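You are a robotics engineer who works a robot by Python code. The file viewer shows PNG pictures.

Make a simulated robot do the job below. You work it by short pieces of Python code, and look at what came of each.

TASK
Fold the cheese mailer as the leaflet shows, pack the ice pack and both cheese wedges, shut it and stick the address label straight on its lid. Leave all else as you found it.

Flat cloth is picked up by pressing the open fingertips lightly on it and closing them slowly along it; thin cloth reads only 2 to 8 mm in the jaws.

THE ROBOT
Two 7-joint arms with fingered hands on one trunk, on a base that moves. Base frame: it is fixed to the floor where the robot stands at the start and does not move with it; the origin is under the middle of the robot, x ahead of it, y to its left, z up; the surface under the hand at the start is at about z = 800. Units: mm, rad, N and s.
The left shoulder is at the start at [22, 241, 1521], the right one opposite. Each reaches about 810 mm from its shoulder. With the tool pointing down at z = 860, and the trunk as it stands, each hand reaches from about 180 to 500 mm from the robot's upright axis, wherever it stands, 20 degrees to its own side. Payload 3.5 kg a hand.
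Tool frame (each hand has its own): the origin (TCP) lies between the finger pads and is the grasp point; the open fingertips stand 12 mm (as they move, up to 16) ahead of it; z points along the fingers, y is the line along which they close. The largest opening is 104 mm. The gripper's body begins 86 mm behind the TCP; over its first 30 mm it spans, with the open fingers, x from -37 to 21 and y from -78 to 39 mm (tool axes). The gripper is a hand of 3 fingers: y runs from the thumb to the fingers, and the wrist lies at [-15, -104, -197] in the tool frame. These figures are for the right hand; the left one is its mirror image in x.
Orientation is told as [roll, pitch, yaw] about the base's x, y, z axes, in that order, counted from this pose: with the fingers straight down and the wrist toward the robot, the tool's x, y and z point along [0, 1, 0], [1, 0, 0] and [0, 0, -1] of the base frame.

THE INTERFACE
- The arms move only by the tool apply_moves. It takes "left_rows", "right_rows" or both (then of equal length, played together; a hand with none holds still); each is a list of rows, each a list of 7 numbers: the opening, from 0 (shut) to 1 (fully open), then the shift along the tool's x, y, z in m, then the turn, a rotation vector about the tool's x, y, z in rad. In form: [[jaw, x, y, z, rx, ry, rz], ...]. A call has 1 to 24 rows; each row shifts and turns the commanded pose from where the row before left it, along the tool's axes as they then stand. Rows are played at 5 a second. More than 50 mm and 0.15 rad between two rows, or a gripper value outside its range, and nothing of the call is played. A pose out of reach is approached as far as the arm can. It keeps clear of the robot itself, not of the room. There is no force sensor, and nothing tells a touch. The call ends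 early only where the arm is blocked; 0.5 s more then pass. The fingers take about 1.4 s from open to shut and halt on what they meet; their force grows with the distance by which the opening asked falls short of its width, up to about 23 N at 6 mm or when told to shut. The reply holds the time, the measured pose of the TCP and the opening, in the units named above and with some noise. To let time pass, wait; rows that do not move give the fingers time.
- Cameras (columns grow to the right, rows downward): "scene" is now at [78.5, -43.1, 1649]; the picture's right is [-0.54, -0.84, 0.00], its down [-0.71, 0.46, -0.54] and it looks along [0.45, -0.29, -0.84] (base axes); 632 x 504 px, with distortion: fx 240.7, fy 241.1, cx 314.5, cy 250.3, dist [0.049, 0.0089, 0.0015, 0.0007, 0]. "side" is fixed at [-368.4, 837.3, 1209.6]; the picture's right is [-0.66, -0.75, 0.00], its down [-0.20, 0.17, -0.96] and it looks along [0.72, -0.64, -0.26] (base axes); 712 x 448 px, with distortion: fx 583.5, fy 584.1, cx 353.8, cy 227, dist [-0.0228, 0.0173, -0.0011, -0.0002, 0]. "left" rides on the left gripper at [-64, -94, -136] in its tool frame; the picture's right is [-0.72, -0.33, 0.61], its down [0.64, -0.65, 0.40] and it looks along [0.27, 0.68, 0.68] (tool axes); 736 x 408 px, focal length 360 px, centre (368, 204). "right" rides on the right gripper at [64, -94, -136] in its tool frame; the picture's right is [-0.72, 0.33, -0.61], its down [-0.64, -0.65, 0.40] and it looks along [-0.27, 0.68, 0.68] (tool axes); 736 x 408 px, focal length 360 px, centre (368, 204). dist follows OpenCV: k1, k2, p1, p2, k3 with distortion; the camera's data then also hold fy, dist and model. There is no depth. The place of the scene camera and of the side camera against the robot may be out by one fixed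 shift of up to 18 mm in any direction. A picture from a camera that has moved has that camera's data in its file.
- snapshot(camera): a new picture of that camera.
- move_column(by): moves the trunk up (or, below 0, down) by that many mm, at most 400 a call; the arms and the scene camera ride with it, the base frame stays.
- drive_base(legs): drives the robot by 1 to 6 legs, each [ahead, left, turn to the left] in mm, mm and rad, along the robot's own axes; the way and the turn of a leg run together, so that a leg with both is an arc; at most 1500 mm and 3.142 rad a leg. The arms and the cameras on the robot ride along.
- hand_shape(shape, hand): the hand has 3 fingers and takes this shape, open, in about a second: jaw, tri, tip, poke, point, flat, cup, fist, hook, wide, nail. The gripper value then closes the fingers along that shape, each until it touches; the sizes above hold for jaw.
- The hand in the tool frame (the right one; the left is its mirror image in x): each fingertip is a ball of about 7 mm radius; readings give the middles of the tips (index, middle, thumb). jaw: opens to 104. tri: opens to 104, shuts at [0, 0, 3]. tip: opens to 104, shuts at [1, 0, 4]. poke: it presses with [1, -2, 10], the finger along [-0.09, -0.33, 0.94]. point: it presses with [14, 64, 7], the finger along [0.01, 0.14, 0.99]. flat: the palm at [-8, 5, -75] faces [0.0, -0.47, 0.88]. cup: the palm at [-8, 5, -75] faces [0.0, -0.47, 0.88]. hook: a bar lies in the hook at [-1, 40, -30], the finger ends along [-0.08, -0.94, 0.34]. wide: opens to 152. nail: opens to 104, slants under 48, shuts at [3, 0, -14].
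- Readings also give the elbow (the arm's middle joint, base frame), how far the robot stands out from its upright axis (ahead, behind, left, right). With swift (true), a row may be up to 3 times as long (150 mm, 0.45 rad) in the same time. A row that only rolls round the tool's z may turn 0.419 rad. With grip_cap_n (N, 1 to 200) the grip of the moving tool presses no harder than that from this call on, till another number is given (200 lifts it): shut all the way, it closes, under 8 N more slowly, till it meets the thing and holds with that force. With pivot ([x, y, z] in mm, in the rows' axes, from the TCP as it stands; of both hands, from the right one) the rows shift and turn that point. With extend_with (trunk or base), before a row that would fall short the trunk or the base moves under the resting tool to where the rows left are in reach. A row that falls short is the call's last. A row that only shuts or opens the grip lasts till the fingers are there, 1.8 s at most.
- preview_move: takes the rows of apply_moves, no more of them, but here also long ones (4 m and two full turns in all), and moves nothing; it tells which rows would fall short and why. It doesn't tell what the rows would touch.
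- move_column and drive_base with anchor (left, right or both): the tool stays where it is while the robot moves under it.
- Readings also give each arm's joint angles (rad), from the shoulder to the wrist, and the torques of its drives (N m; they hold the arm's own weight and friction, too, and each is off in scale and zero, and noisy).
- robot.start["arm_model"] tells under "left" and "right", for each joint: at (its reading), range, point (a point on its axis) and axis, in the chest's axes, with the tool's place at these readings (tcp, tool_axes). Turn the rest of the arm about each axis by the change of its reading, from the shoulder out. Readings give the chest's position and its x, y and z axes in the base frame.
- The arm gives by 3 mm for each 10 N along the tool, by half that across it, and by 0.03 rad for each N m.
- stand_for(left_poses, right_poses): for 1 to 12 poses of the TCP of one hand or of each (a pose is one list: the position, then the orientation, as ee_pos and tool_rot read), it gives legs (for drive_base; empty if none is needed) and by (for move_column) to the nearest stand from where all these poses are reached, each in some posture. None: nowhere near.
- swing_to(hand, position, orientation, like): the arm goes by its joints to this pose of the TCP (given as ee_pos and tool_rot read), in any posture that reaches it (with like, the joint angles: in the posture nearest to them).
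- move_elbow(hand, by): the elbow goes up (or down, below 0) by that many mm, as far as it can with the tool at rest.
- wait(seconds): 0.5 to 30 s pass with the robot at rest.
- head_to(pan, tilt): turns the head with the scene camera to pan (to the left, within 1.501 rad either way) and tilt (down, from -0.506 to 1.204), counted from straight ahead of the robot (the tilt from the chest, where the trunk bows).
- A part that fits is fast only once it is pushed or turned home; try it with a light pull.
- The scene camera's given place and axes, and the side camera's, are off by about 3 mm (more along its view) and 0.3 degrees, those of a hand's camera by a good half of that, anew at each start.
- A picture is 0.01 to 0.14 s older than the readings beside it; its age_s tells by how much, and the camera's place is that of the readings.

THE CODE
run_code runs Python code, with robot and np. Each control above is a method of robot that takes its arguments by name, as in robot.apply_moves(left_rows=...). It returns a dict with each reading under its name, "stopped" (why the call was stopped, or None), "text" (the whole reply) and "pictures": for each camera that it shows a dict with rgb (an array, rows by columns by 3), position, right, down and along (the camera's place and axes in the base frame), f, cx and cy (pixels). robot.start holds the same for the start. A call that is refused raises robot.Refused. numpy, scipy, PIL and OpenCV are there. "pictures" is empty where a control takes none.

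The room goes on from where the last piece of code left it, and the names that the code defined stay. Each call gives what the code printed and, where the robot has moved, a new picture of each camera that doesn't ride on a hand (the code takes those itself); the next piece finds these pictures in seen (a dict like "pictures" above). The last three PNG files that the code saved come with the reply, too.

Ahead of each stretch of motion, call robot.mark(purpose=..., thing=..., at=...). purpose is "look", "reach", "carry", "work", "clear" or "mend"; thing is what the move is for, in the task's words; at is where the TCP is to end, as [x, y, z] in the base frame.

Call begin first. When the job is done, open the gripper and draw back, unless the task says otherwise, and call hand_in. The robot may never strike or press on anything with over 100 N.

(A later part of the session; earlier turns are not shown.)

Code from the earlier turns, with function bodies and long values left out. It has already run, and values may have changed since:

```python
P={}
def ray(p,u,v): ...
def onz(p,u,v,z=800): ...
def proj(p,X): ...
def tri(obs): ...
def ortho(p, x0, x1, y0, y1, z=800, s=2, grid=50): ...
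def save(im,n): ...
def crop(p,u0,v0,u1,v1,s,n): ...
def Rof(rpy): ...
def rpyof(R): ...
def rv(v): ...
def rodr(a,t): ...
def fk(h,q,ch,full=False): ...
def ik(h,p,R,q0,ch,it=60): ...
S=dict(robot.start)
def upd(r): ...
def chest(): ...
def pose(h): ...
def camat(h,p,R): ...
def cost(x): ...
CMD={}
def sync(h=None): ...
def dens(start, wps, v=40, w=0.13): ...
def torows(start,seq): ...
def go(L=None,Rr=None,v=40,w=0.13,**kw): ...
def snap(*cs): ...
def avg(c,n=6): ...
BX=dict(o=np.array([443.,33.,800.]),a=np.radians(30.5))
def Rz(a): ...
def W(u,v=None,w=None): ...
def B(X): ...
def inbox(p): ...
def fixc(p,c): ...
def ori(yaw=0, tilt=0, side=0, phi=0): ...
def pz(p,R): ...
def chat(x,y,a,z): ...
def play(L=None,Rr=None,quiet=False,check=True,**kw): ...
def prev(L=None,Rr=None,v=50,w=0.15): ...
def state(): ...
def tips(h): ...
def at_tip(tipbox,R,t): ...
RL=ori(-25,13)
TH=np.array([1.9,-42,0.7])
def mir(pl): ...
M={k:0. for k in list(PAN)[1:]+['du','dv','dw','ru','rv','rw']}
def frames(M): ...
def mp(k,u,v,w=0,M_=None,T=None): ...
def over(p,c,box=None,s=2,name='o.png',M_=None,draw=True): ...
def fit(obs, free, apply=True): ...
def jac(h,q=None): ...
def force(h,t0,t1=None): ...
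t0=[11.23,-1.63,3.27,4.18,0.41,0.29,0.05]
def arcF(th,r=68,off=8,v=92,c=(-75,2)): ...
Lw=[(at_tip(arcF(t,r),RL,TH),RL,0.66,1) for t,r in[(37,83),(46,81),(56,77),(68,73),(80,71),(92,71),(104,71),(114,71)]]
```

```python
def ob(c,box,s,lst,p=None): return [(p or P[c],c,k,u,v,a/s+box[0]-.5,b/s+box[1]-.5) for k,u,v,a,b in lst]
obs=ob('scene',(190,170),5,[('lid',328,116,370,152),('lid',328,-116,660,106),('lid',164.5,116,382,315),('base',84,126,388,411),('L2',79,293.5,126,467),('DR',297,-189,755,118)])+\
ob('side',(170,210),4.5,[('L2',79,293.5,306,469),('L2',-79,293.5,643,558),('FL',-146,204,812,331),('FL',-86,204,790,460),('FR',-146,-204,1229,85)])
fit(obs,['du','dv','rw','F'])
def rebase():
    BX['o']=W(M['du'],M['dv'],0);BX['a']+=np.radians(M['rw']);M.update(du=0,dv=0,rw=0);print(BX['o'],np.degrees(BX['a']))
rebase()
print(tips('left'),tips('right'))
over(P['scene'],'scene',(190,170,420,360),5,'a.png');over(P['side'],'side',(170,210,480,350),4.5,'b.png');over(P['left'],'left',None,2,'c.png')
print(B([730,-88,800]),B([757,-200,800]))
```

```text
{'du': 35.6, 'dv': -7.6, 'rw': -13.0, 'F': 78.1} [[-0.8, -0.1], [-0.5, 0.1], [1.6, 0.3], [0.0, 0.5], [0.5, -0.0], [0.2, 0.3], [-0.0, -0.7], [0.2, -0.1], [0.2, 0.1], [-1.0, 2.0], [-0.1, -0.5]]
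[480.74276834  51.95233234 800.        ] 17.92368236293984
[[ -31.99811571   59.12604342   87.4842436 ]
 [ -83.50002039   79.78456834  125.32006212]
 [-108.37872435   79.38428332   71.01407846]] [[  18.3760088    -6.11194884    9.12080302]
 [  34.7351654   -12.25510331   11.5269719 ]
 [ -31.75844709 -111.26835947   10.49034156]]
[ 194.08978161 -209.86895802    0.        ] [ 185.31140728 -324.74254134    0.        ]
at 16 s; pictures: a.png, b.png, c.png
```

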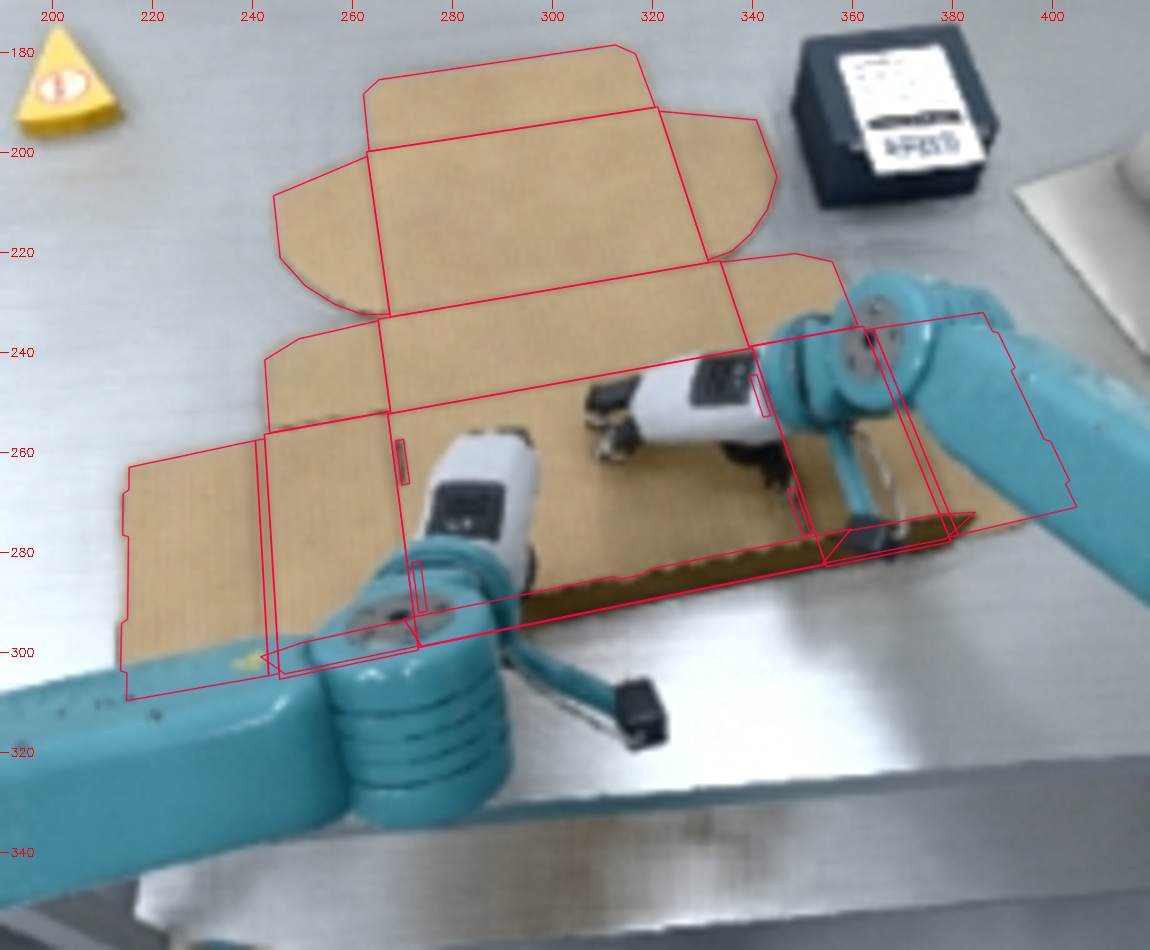

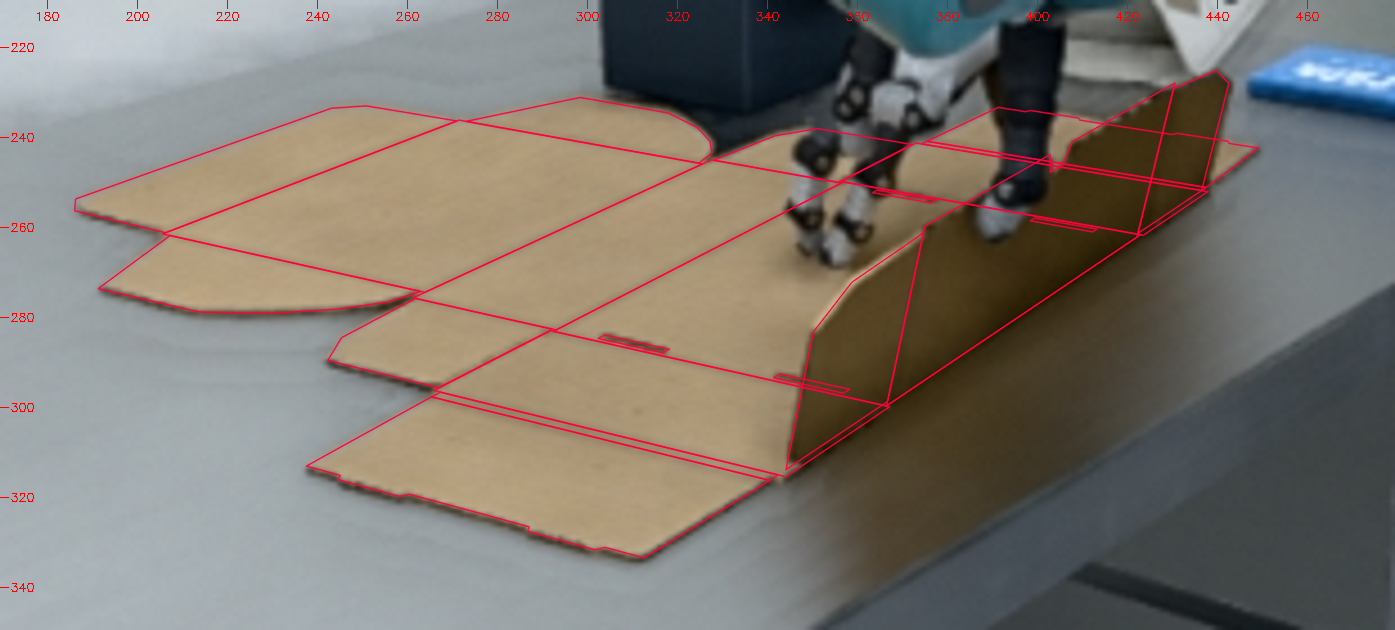

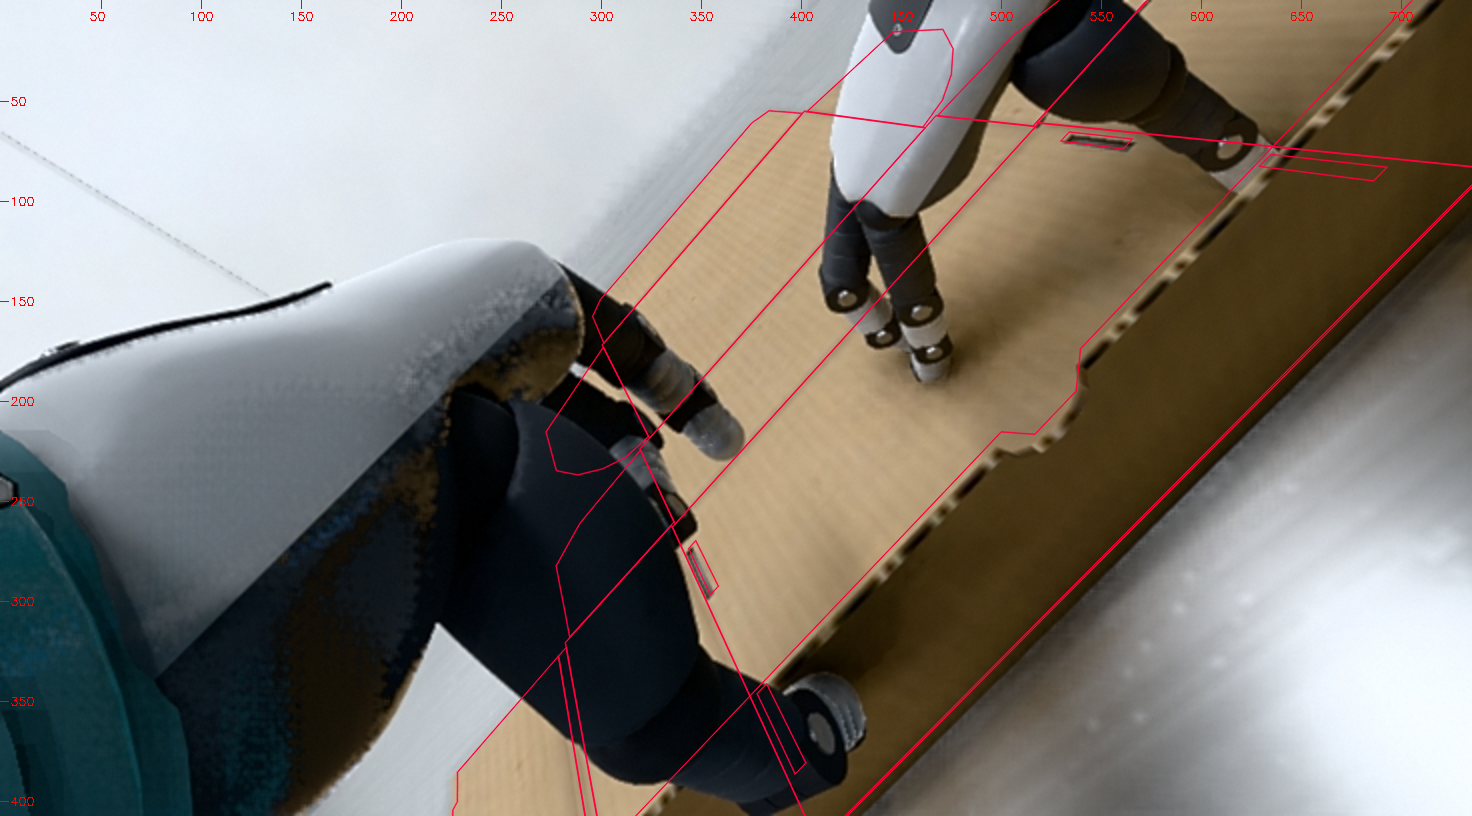

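```python
pr=CMD['right'][0].copy()
go(Rr=[(pr+[0,0,-4],None,1,2)])
print(force('right',t0),tips('right'),S['right_fingertips'])
```

```text
left box [-71.8  67.9  79.3] gap 69.1 err [-2.2  1.3 -0.9] [0.001 0.006 0.006] q [0.394, 0.457, -1.255, 1.843, -0.382, -1.361, 1.452]
right box [ -3.9 -60.2  10.6] gap 94.8 err [3.2 0.4 7.6] [ 0.024 -0.01  -0.005] q [0.756, 0.075, -1.07, 0.737, 1.304, -0.661, -1.23]
(array([-2.6, -2.4, 14.4]), array([ 0.73, -0.52, -0.7 , -0.94, -0.02, -0.73, -0.01])) [[  18.46001232   -5.14707588    8.96854579]
 [  33.72476949  -12.95295911   10.27826931]
 [ -32.35899471 -112.90005164    9.82571573]] [[5.8, 59.1, 2.1], [-11.3, 59.2, 3.9], [0.9, -59.9, -0.9]]
at 17 s; pictures: scene, side
```

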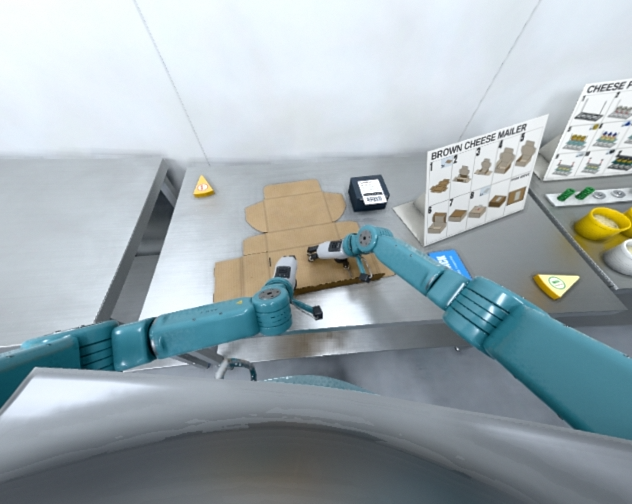

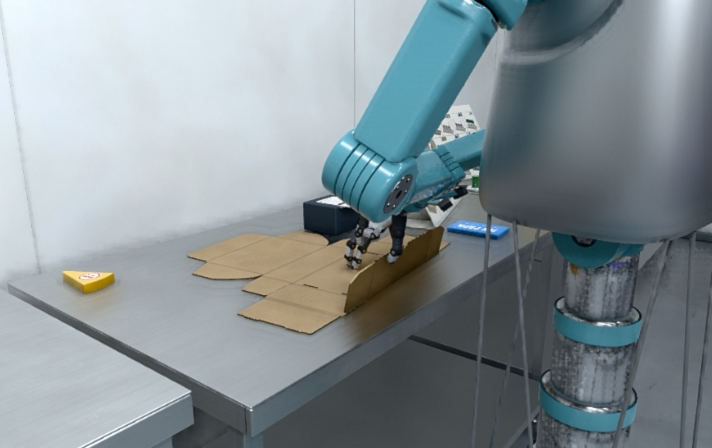

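```python
RL=CMD['left'][1]
Lw=[(None,None,None,1)]+[(at_tip(arcF(t,73,9,78,(-84,1))+[2,-1,0],RL,TH),RL,0.66,1) for t in(86,97,108)]
ok=go(L=Lw,Rr=[(pr+[0,0,-7],None,1,1)])
snap('scene','side','left')
M.update(F=108)
over(P['scene'],'scene',(190,170,420,360),5,'a.png');over(P['side'],'side',(170,210,480,350),4.5,'b.png');over(P['left'],'left',None,1.5,'c.png')
print(tips('left'),tips('right'),force('right',t0))
```

```text
left box [-31.2  66.7  82.9] gap 69.6 err [-2.7  0.  -0.4] [0.003 0.008 0.007] q [0.452, 0.459, -1.203, 1.766, -0.305, -1.283, 1.41]
right box [ -2.  -58.   10.7] gap 98.0 err [ 5.2  2.6 10.7] [ 0.024 -0.01  -0.002] q [0.757, 0.068, -1.066, 0.723, 1.311, -0.66, -1.25]
[[  8.41577108  58.71160023  90.36574346]
 [-43.21652996  79.19203792 128.12057311]
 [-70.58798497  77.28593849  72.83033676]] [[  19.34349029   -3.03984872    7.59522645]
 [  35.11650431  -11.2210859    11.04912089]
 [ -29.78397506 -110.04316544    7.41533883]] (array([-3.5, -3.5, 20.7]), array([ 0.7 , -0.48, -0.71, -0.87, -0.01, -0.66, -0.07]))
at 20 s; pictures: scene, side, a.png, b.png, c.png
```

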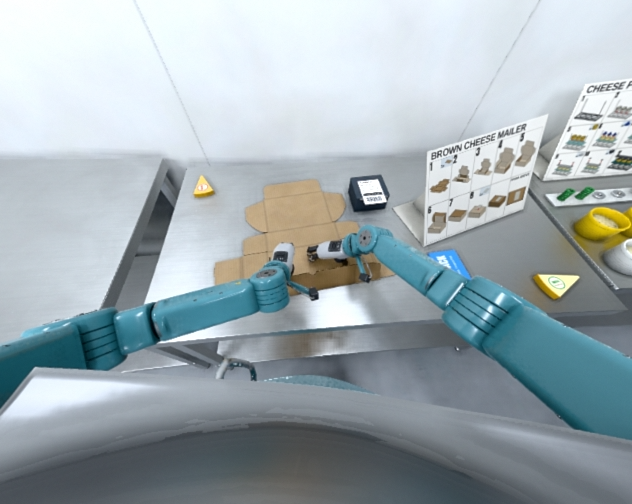

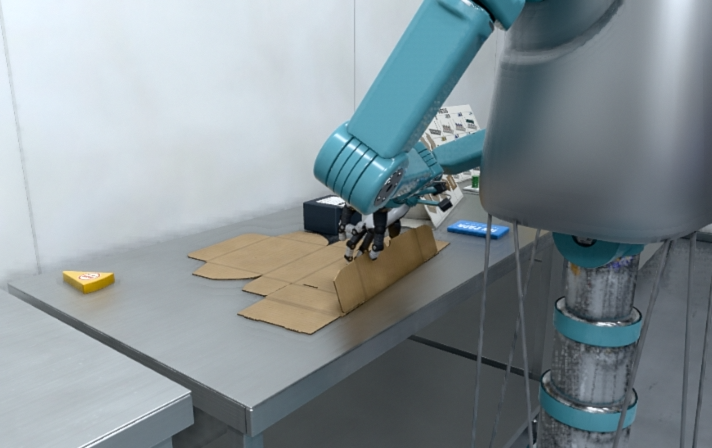

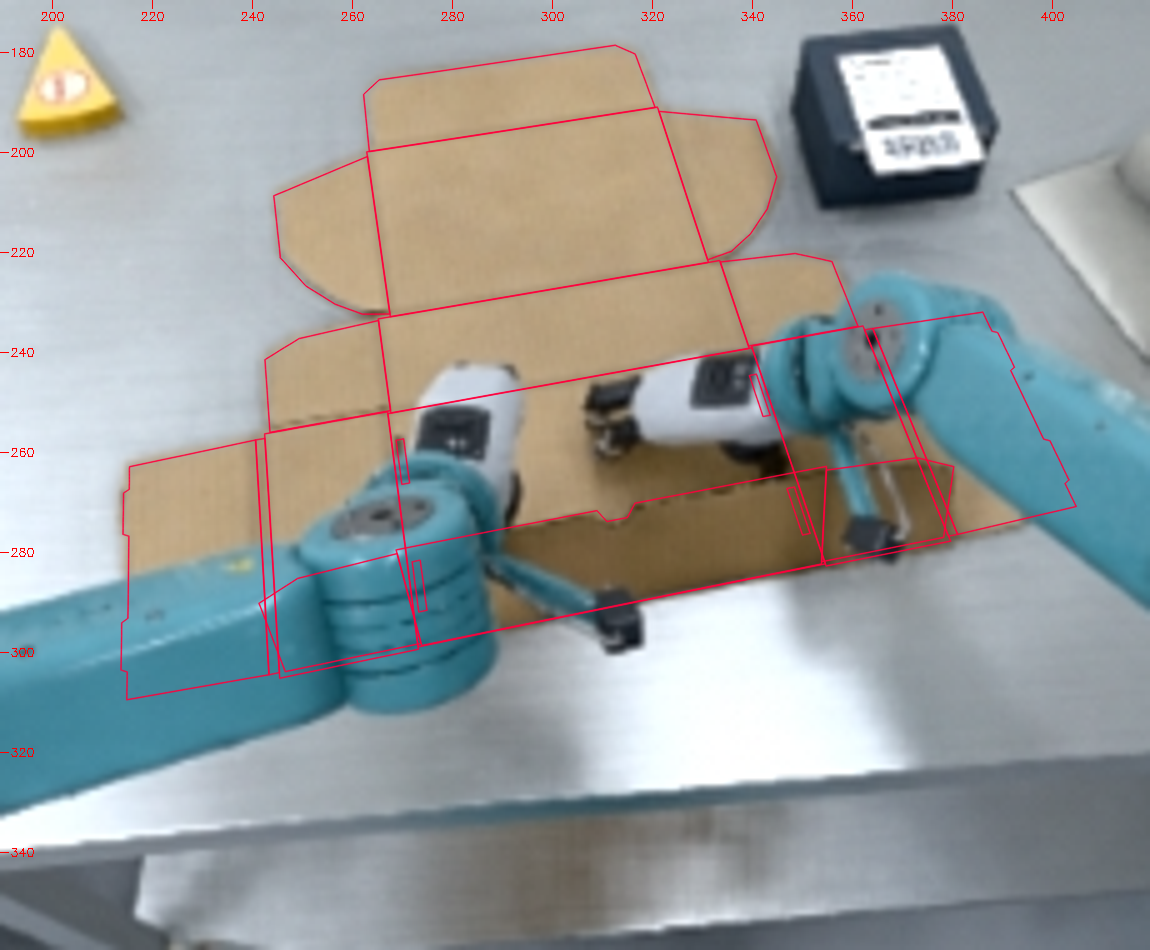

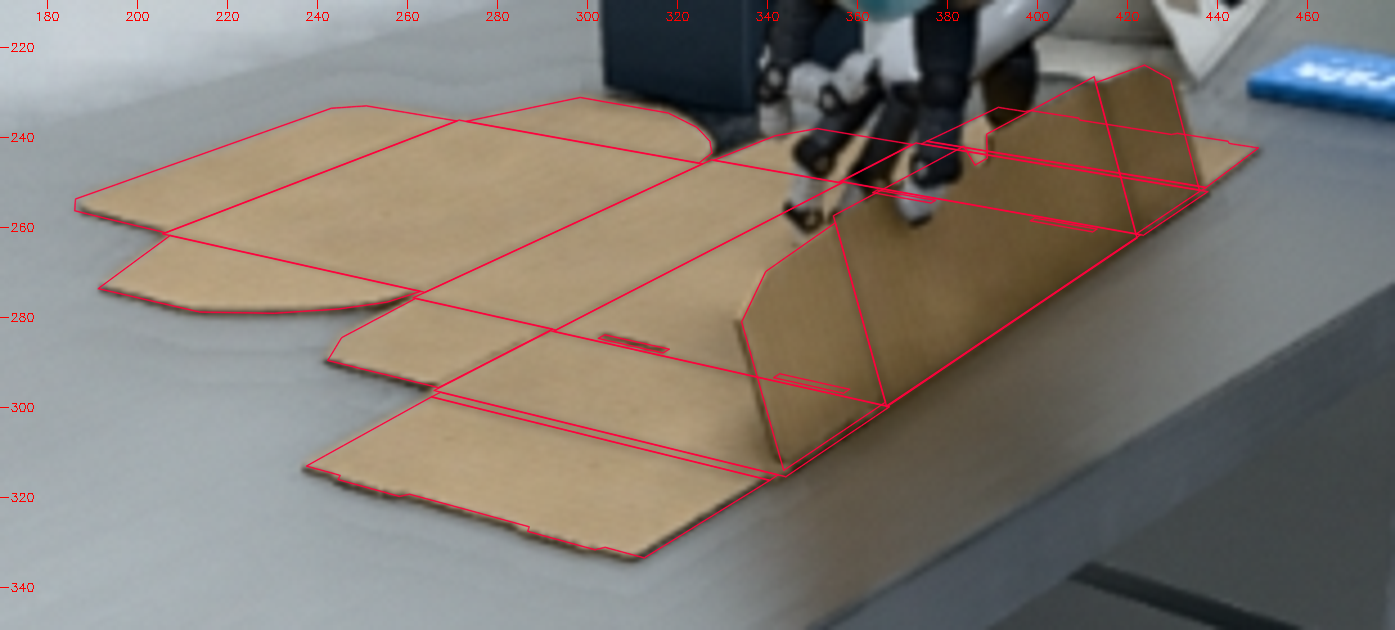

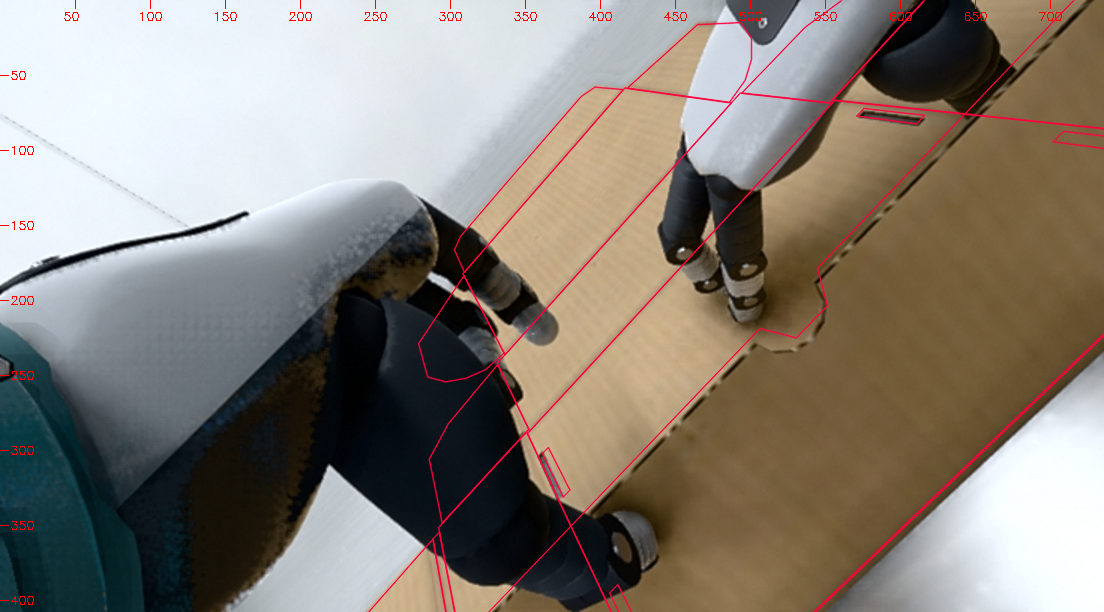

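```python
robot.mark(purpose='clear',thing='front wall',at=list(map(float,at_tip([-122,80,76],RL,TH))))
ok=go(L=[(at_tip([-122,80,76],RL,TH),RL,0.66,3)])
snap('scene','side','left')
M.update(F=85)
over(P['side'],'side',(170,210,480,350),4.5,'b.png');over(P['left'],'left',None,1.5,'c.png')
```

```text
left box [-82.4  70.3  86.1] gap 69.6 err [ 0.1  0.7 -0. ] [0.001 0.006 0.006] q [0.374, 0.466, -1.257, 1.89, -0.401, -1.395, 1.445]
right box [ -2.1 -58.   10.6] gap 95.8 err [ 5.1  2.6 10.6] [ 0.025 -0.014 -0.   ] q [0.756, 0.068, -1.065, 0.723, 1.314, -0.66, -1.257]
at 23 s; pictures: scene, side, b.png, c.png
```

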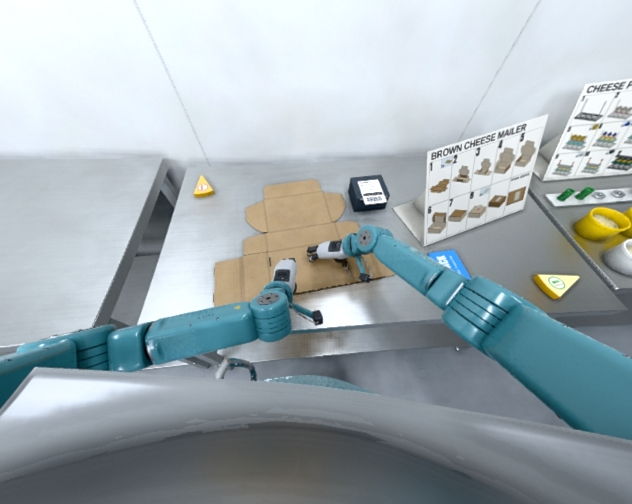

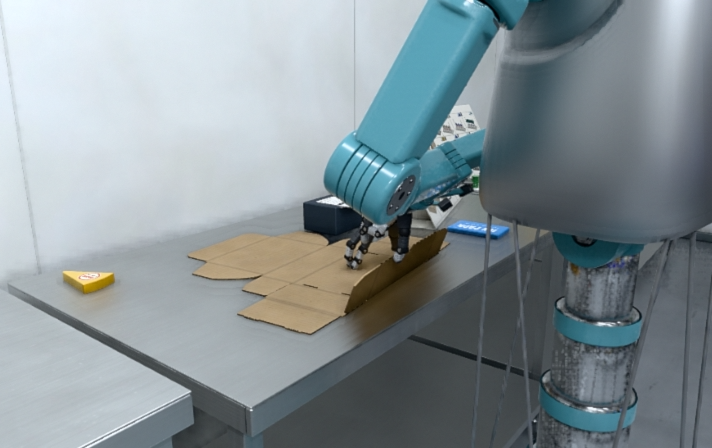

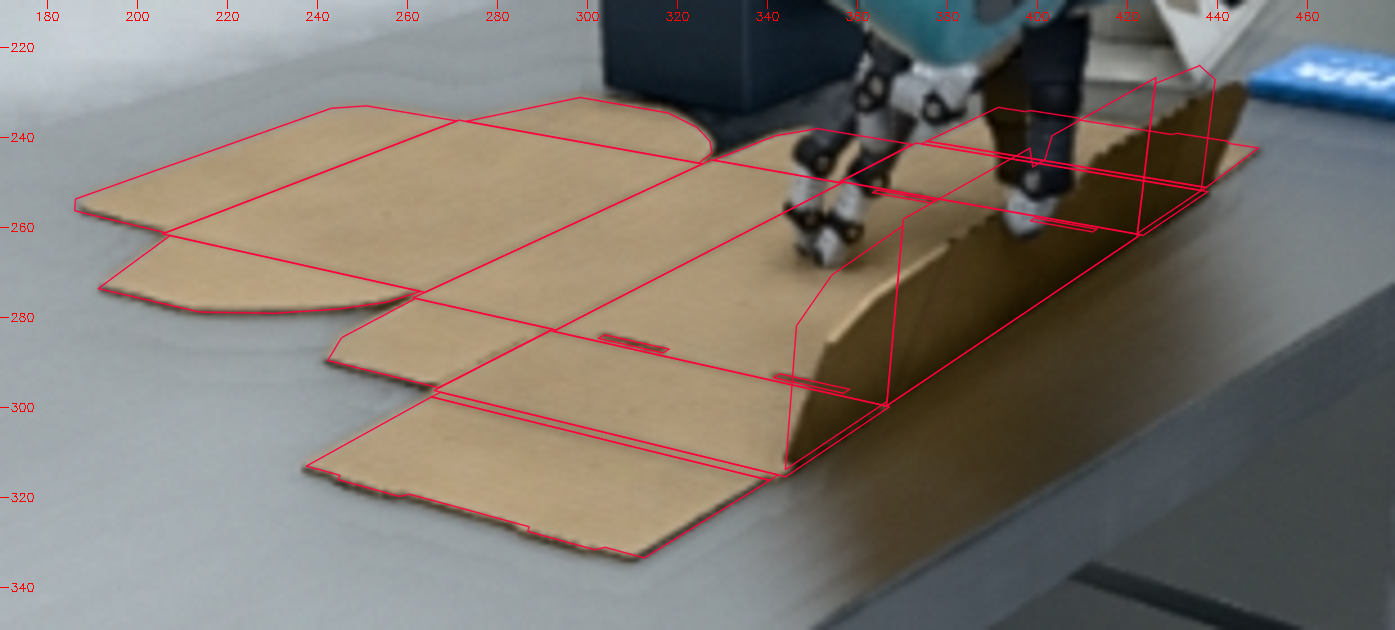

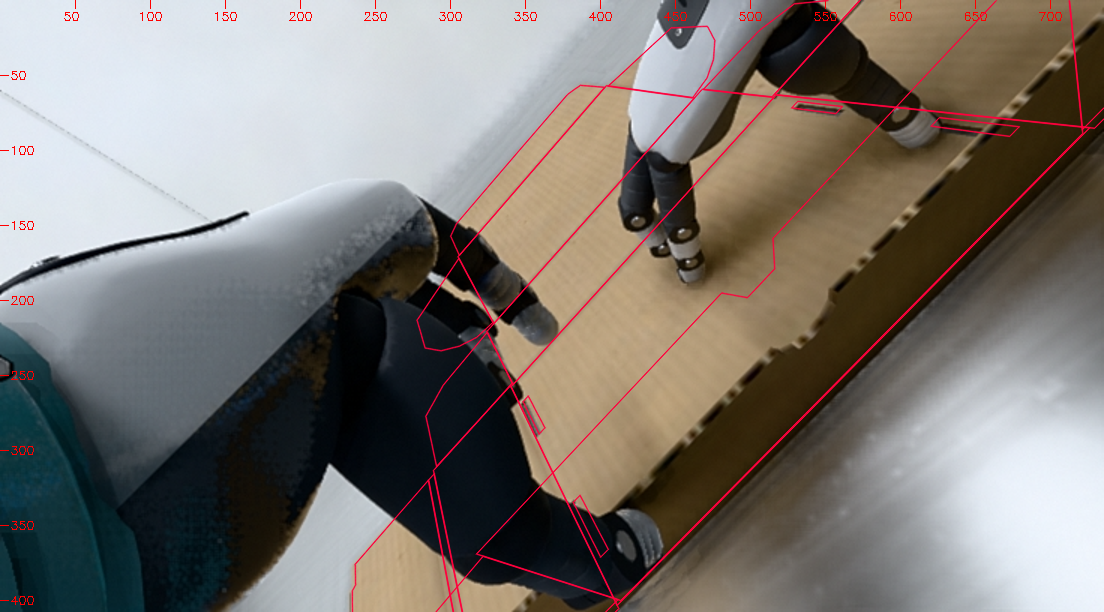

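```python
ok=go(L=[(at_tip(arcF(42,78,9,80,(-84,1)),RL,TH),RL,0.66,2)])
snap('scene','side','left')
M.update(F=55)
over(P['side'],'side',(170,210,480,350),4.5,'b.png');over(P['left'],'left',None,1.5,'c.png')
```

```text
left box [-108.7   69.9   54.3] gap 69.6 err [-0.2  0.2 -2.3] [0.002 0.002 0.004] q [0.325, 0.438, -1.312, 1.819, -0.487, -1.367, 1.527]
right box [ -2.  -57.8  10.8] gap 98.1 err [ 5.1  2.8 10.8] [ 0.026 -0.014 -0.001] q [0.756, 0.068, -1.065, 0.724, 1.312, -0.66, -1.253]
at 23 s; pictures: scene, side, b.png, c.png
```

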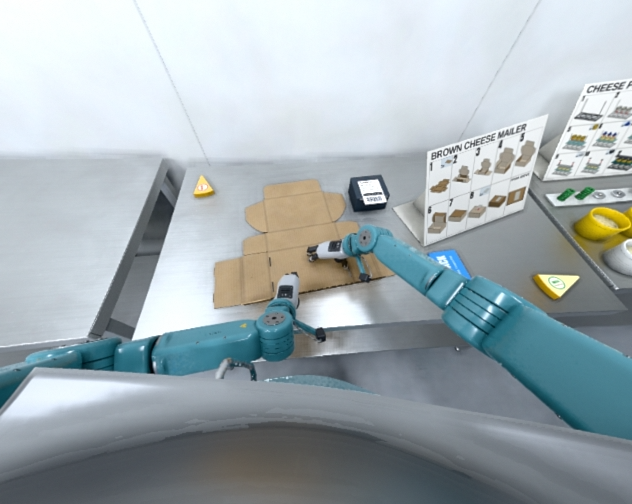

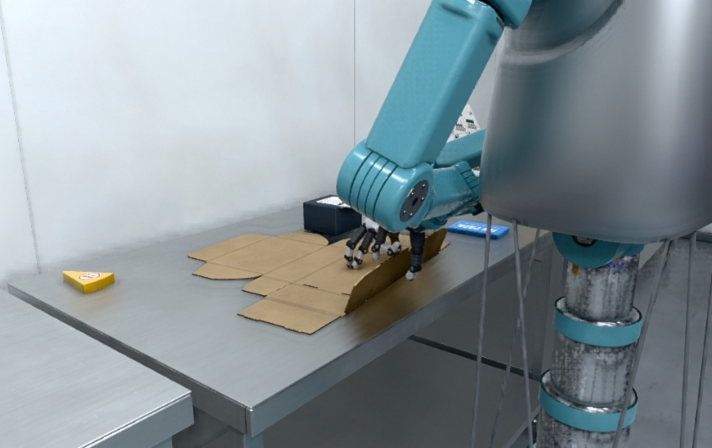

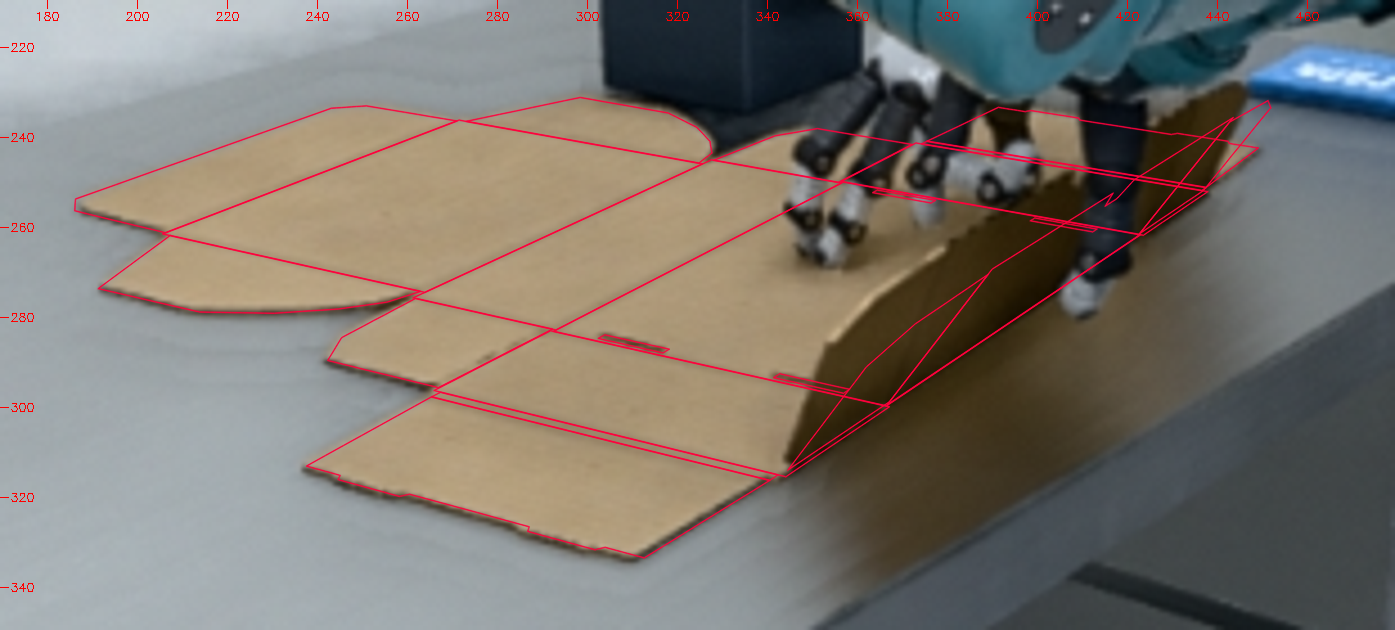

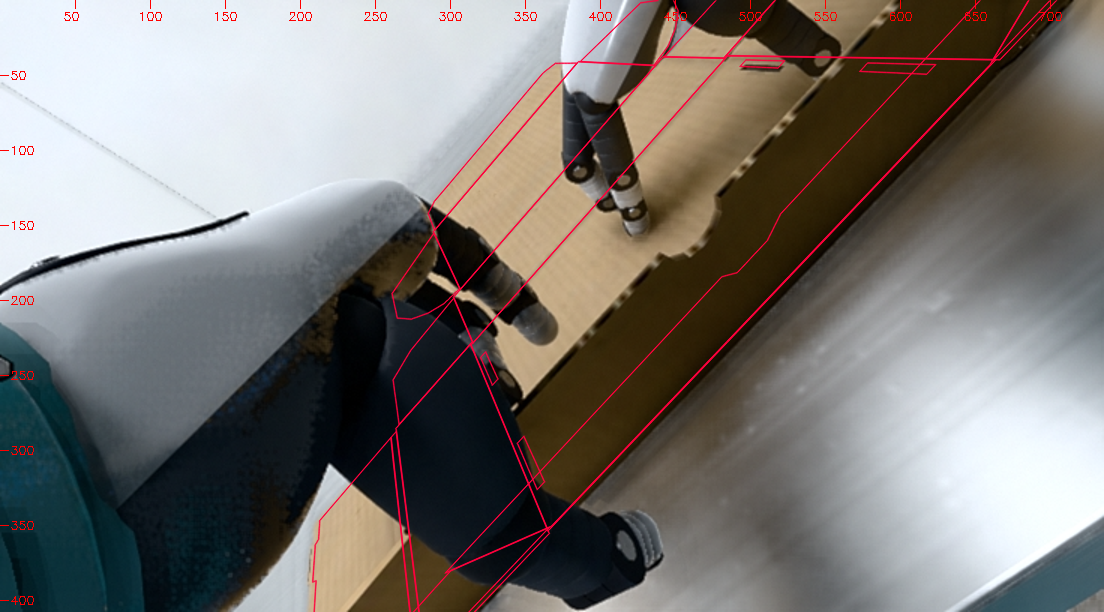

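```python
d=Rz(BX['a'])@np.array([-55,25,0.])
pr=CMD['right'][0].copy();pl=CMD['left'][0].copy()
robot.mark(purpose='carry',thing='cheese mailer blank, nearer to the table edge',at=list(map(float,pr+d)))
ok=go(L=[(None,None,None,1),(pl+d+[0,0,4],None,None,4)],Rr=[(pr+[0,0,4],None,None,1),(pr+d+[0,0,4],None,None,4)])
snap('scene','side','left')
M.update(F=69,du=-55,dv=25)
over(P['scene'],'scene',(190,170,420,360),5,'a.png');over(P['side'],'side',(170,210,480,370),4.5,'b.png')
```

```text
left box [-164.5   95.4   60.1] gap 69.6 err [-1.   0.7 -0.5] [0.001 0.005 0.006] q [0.216, 0.496, -1.381, 1.955, -0.606, -1.461, 1.569]
right box [-58.4 -34.3  12.6] gap 93.8 err [3.7 1.2 8.6] [ 0.026 -0.01  -0.004] q [0.628, 0.229, -1.147, 1.138, 1.023, -0.649, -0.853]
at 26 s; pictures: scene, side, a.png, b.png
```

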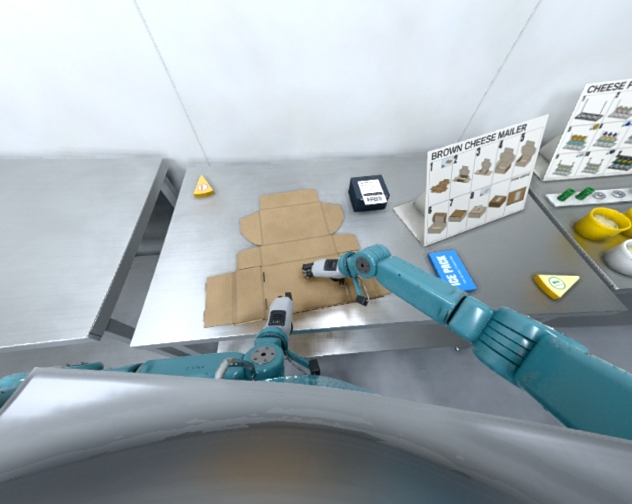

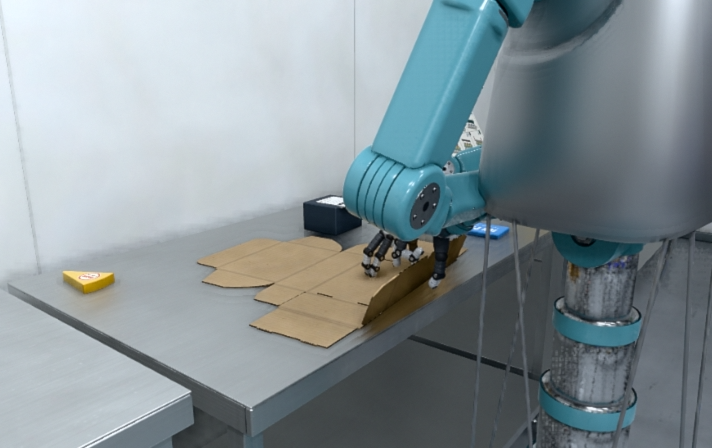

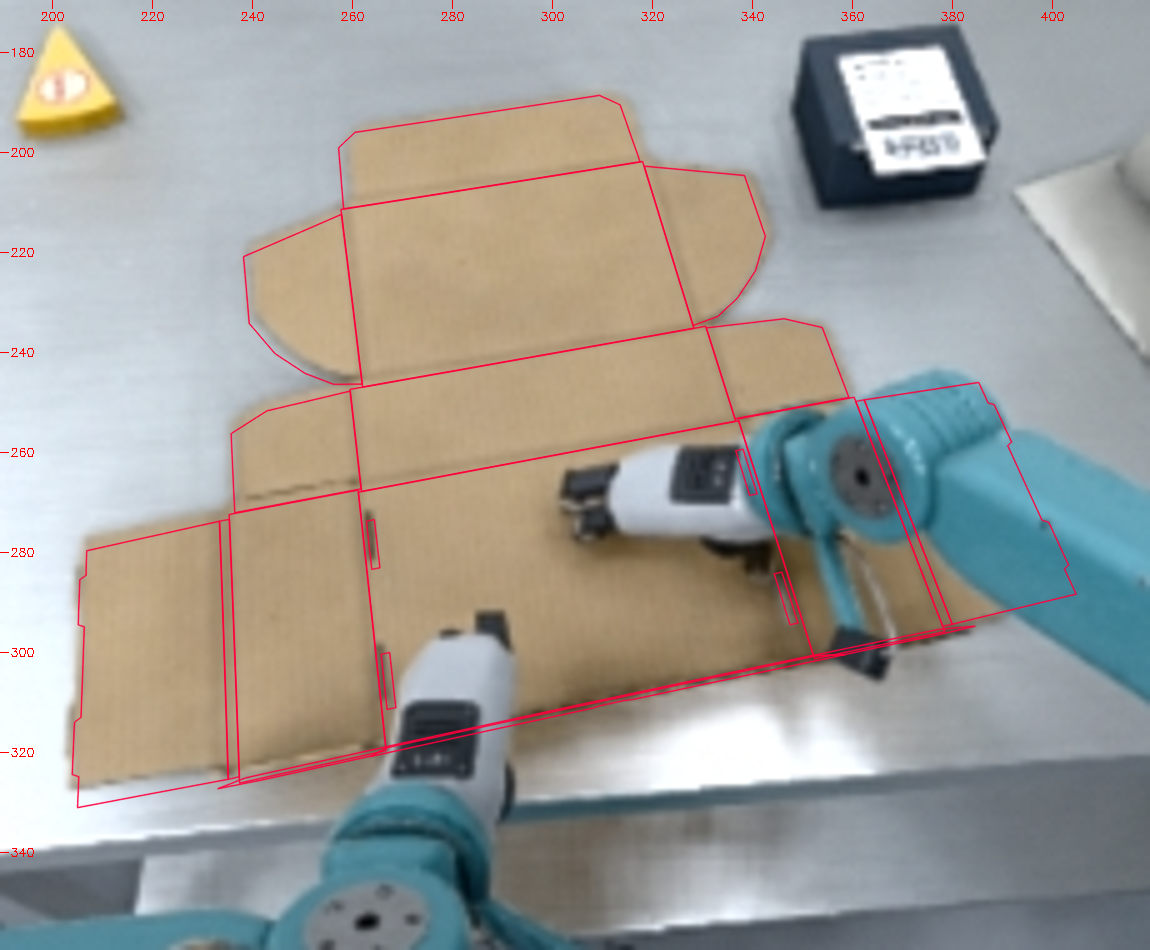

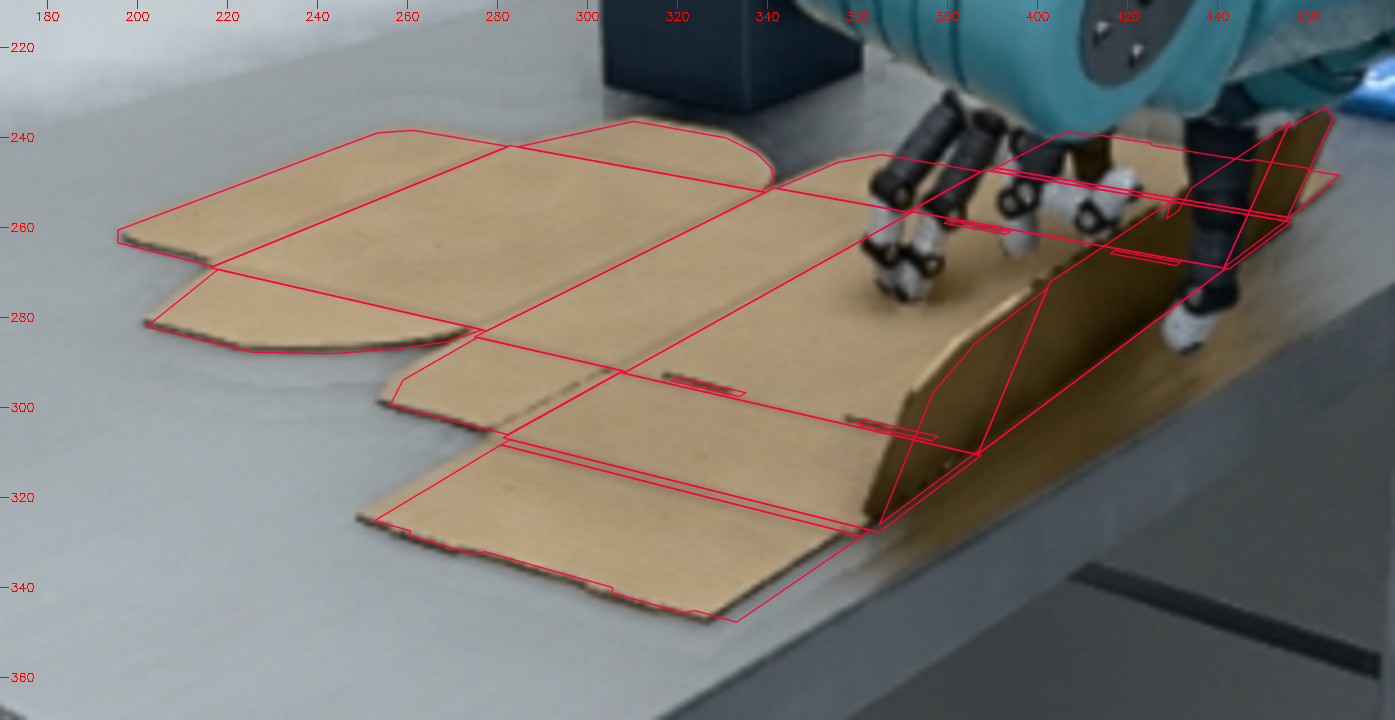

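```python
obs=ob('scene',(190,170),5,[('lid',328,116,351,207),('L2',79,293.5,84,538),('L2',-79,293.5,70,789),('DR',297,-189,753,176),('DL',297,189,250,248),('BR',146,-204,828,327)])+\
ob('side',(170,210),4.5,[('L2',79,293.5,356,517),('L2',-79,293.5,712,621),('DL',297,189,144,321),('FR',-146,-204,1331,112)])
fit(obs,['du','dv','rw','F']);rebase()
print(tips('right'),tips('left'))
RH=ori(68,0,-8)
robot.mark(purpose='reach',thing='hold the mailer base further back',at=list(map(float,W(36,-55,3))))
pr=CMD['right'][0].copy()
ok=go(Rr=[(pr+[0,0,18],None,1,2),(W(36,-55,20),RH,1,2),(W(36,-55,3),RH,1,3)])
print(tips('right'))
```

```text
{'du': -53.5, 'dv': 26.6, 'rw': -1.3, 'F': 72.4} [[-0.5, -0.7], [0.7, 0.0], [0.3, 0.8], [-0.2, 0.1], [0.1, 0.2], [-0.5, 0.7], [0.3, -0.4], [-0.5, -0.3], [0.2, -0.2], [-0.4, 1.2]]
[421.69335291  60.77155987 800.        ] 16.57691629885754
[[  16.51151997  -11.02458042    9.19149937]
 [  30.57066873  -14.38277759   12.15002063]
 [ -29.11119395 -111.88109892    9.70204054]] [[ -72.78287916   59.15104316   67.68664284]
 [-124.97180046   78.52767699  105.25834169]
 [-152.38992023   75.49241307   49.76127977]]
left box [-113.1   65.9   60.1] gap 69.6 err [-1.5  0.5 -0.5] [0.001 0.005 0.006] q [0.216, 0.496, -1.381, 1.953, -0.606, -1.459, 1.571]
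right box [ 37.2 -53.   11.5] gap 97.1 err [1.2 2.  8.5] [ 0.023 -0.005  0.003] q [0.75, 0.033, -1.084, 0.735, 1.302, -0.71, -1.244]
[[  52.95337959    2.95961312    8.30205615]
 [  67.95924872   -3.65745409   10.93612395]
 [  14.4774717  -109.67369685    9.68480607]]
at 28 s; pictures: scene, side
```

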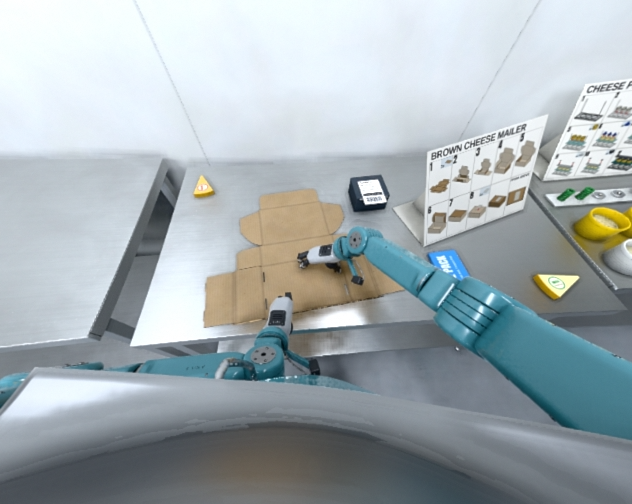

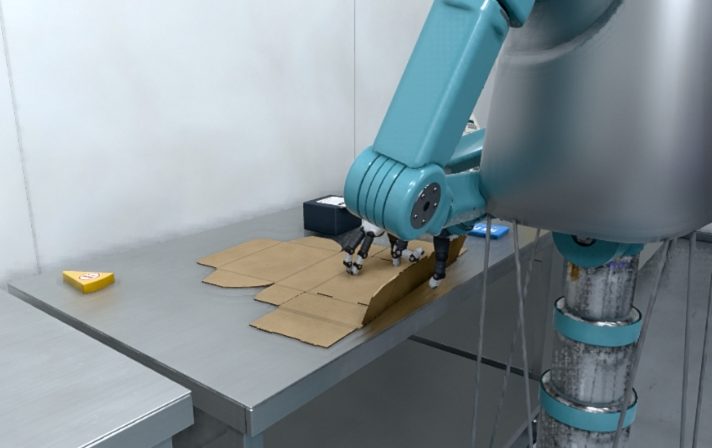

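```python
RL=CMD['left'][1]
Lw=[(at_tip(arcF(t,71,9,85,(-84,1))+[2,-1,0],RL,TH),RL,0.66,1) for t in(62,78,94,108,121,132)]
robot.mark(purpose='work',thing='over-fold the front wall',at=list(map(float,Lw[-1][0])))
ok=go(L=Lw,Rr=[(CMD['right'][0]+[0,0,-2],None,1,1)])
snap('scene','side','left')
M.update(F=132)
over(P['side'],'side',(170,210,480,370),4.5,'b.png');over(P['left'],'left',None,1.5,'c.png')
print(tips('left'))
```

```text
left box [-5.2 75.8 70.2] gap 67.5 err [-3.7  1.2  0.3] [0.001 0.009 0.003] q [0.389, 0.56, -1.241, 1.852, -0.356, -1.274, 1.482]
right box [ 39.7 -52.3  11.6] gap 102.2 err [ 3.7  2.7 10.6] [ 0.021 -0.01  -0.003] q [0.754, 0.023, -1.084, 0.717, 1.297, -0.702, -1.243]
[[ 34.61578928  68.58472526  77.62489638]
 [-17.36656804  88.09036177 115.4155655 ]
 [-47.05831422  83.11288456  61.39857808]]
at 30 s; pictures: scene, side, b.png, c.png
```

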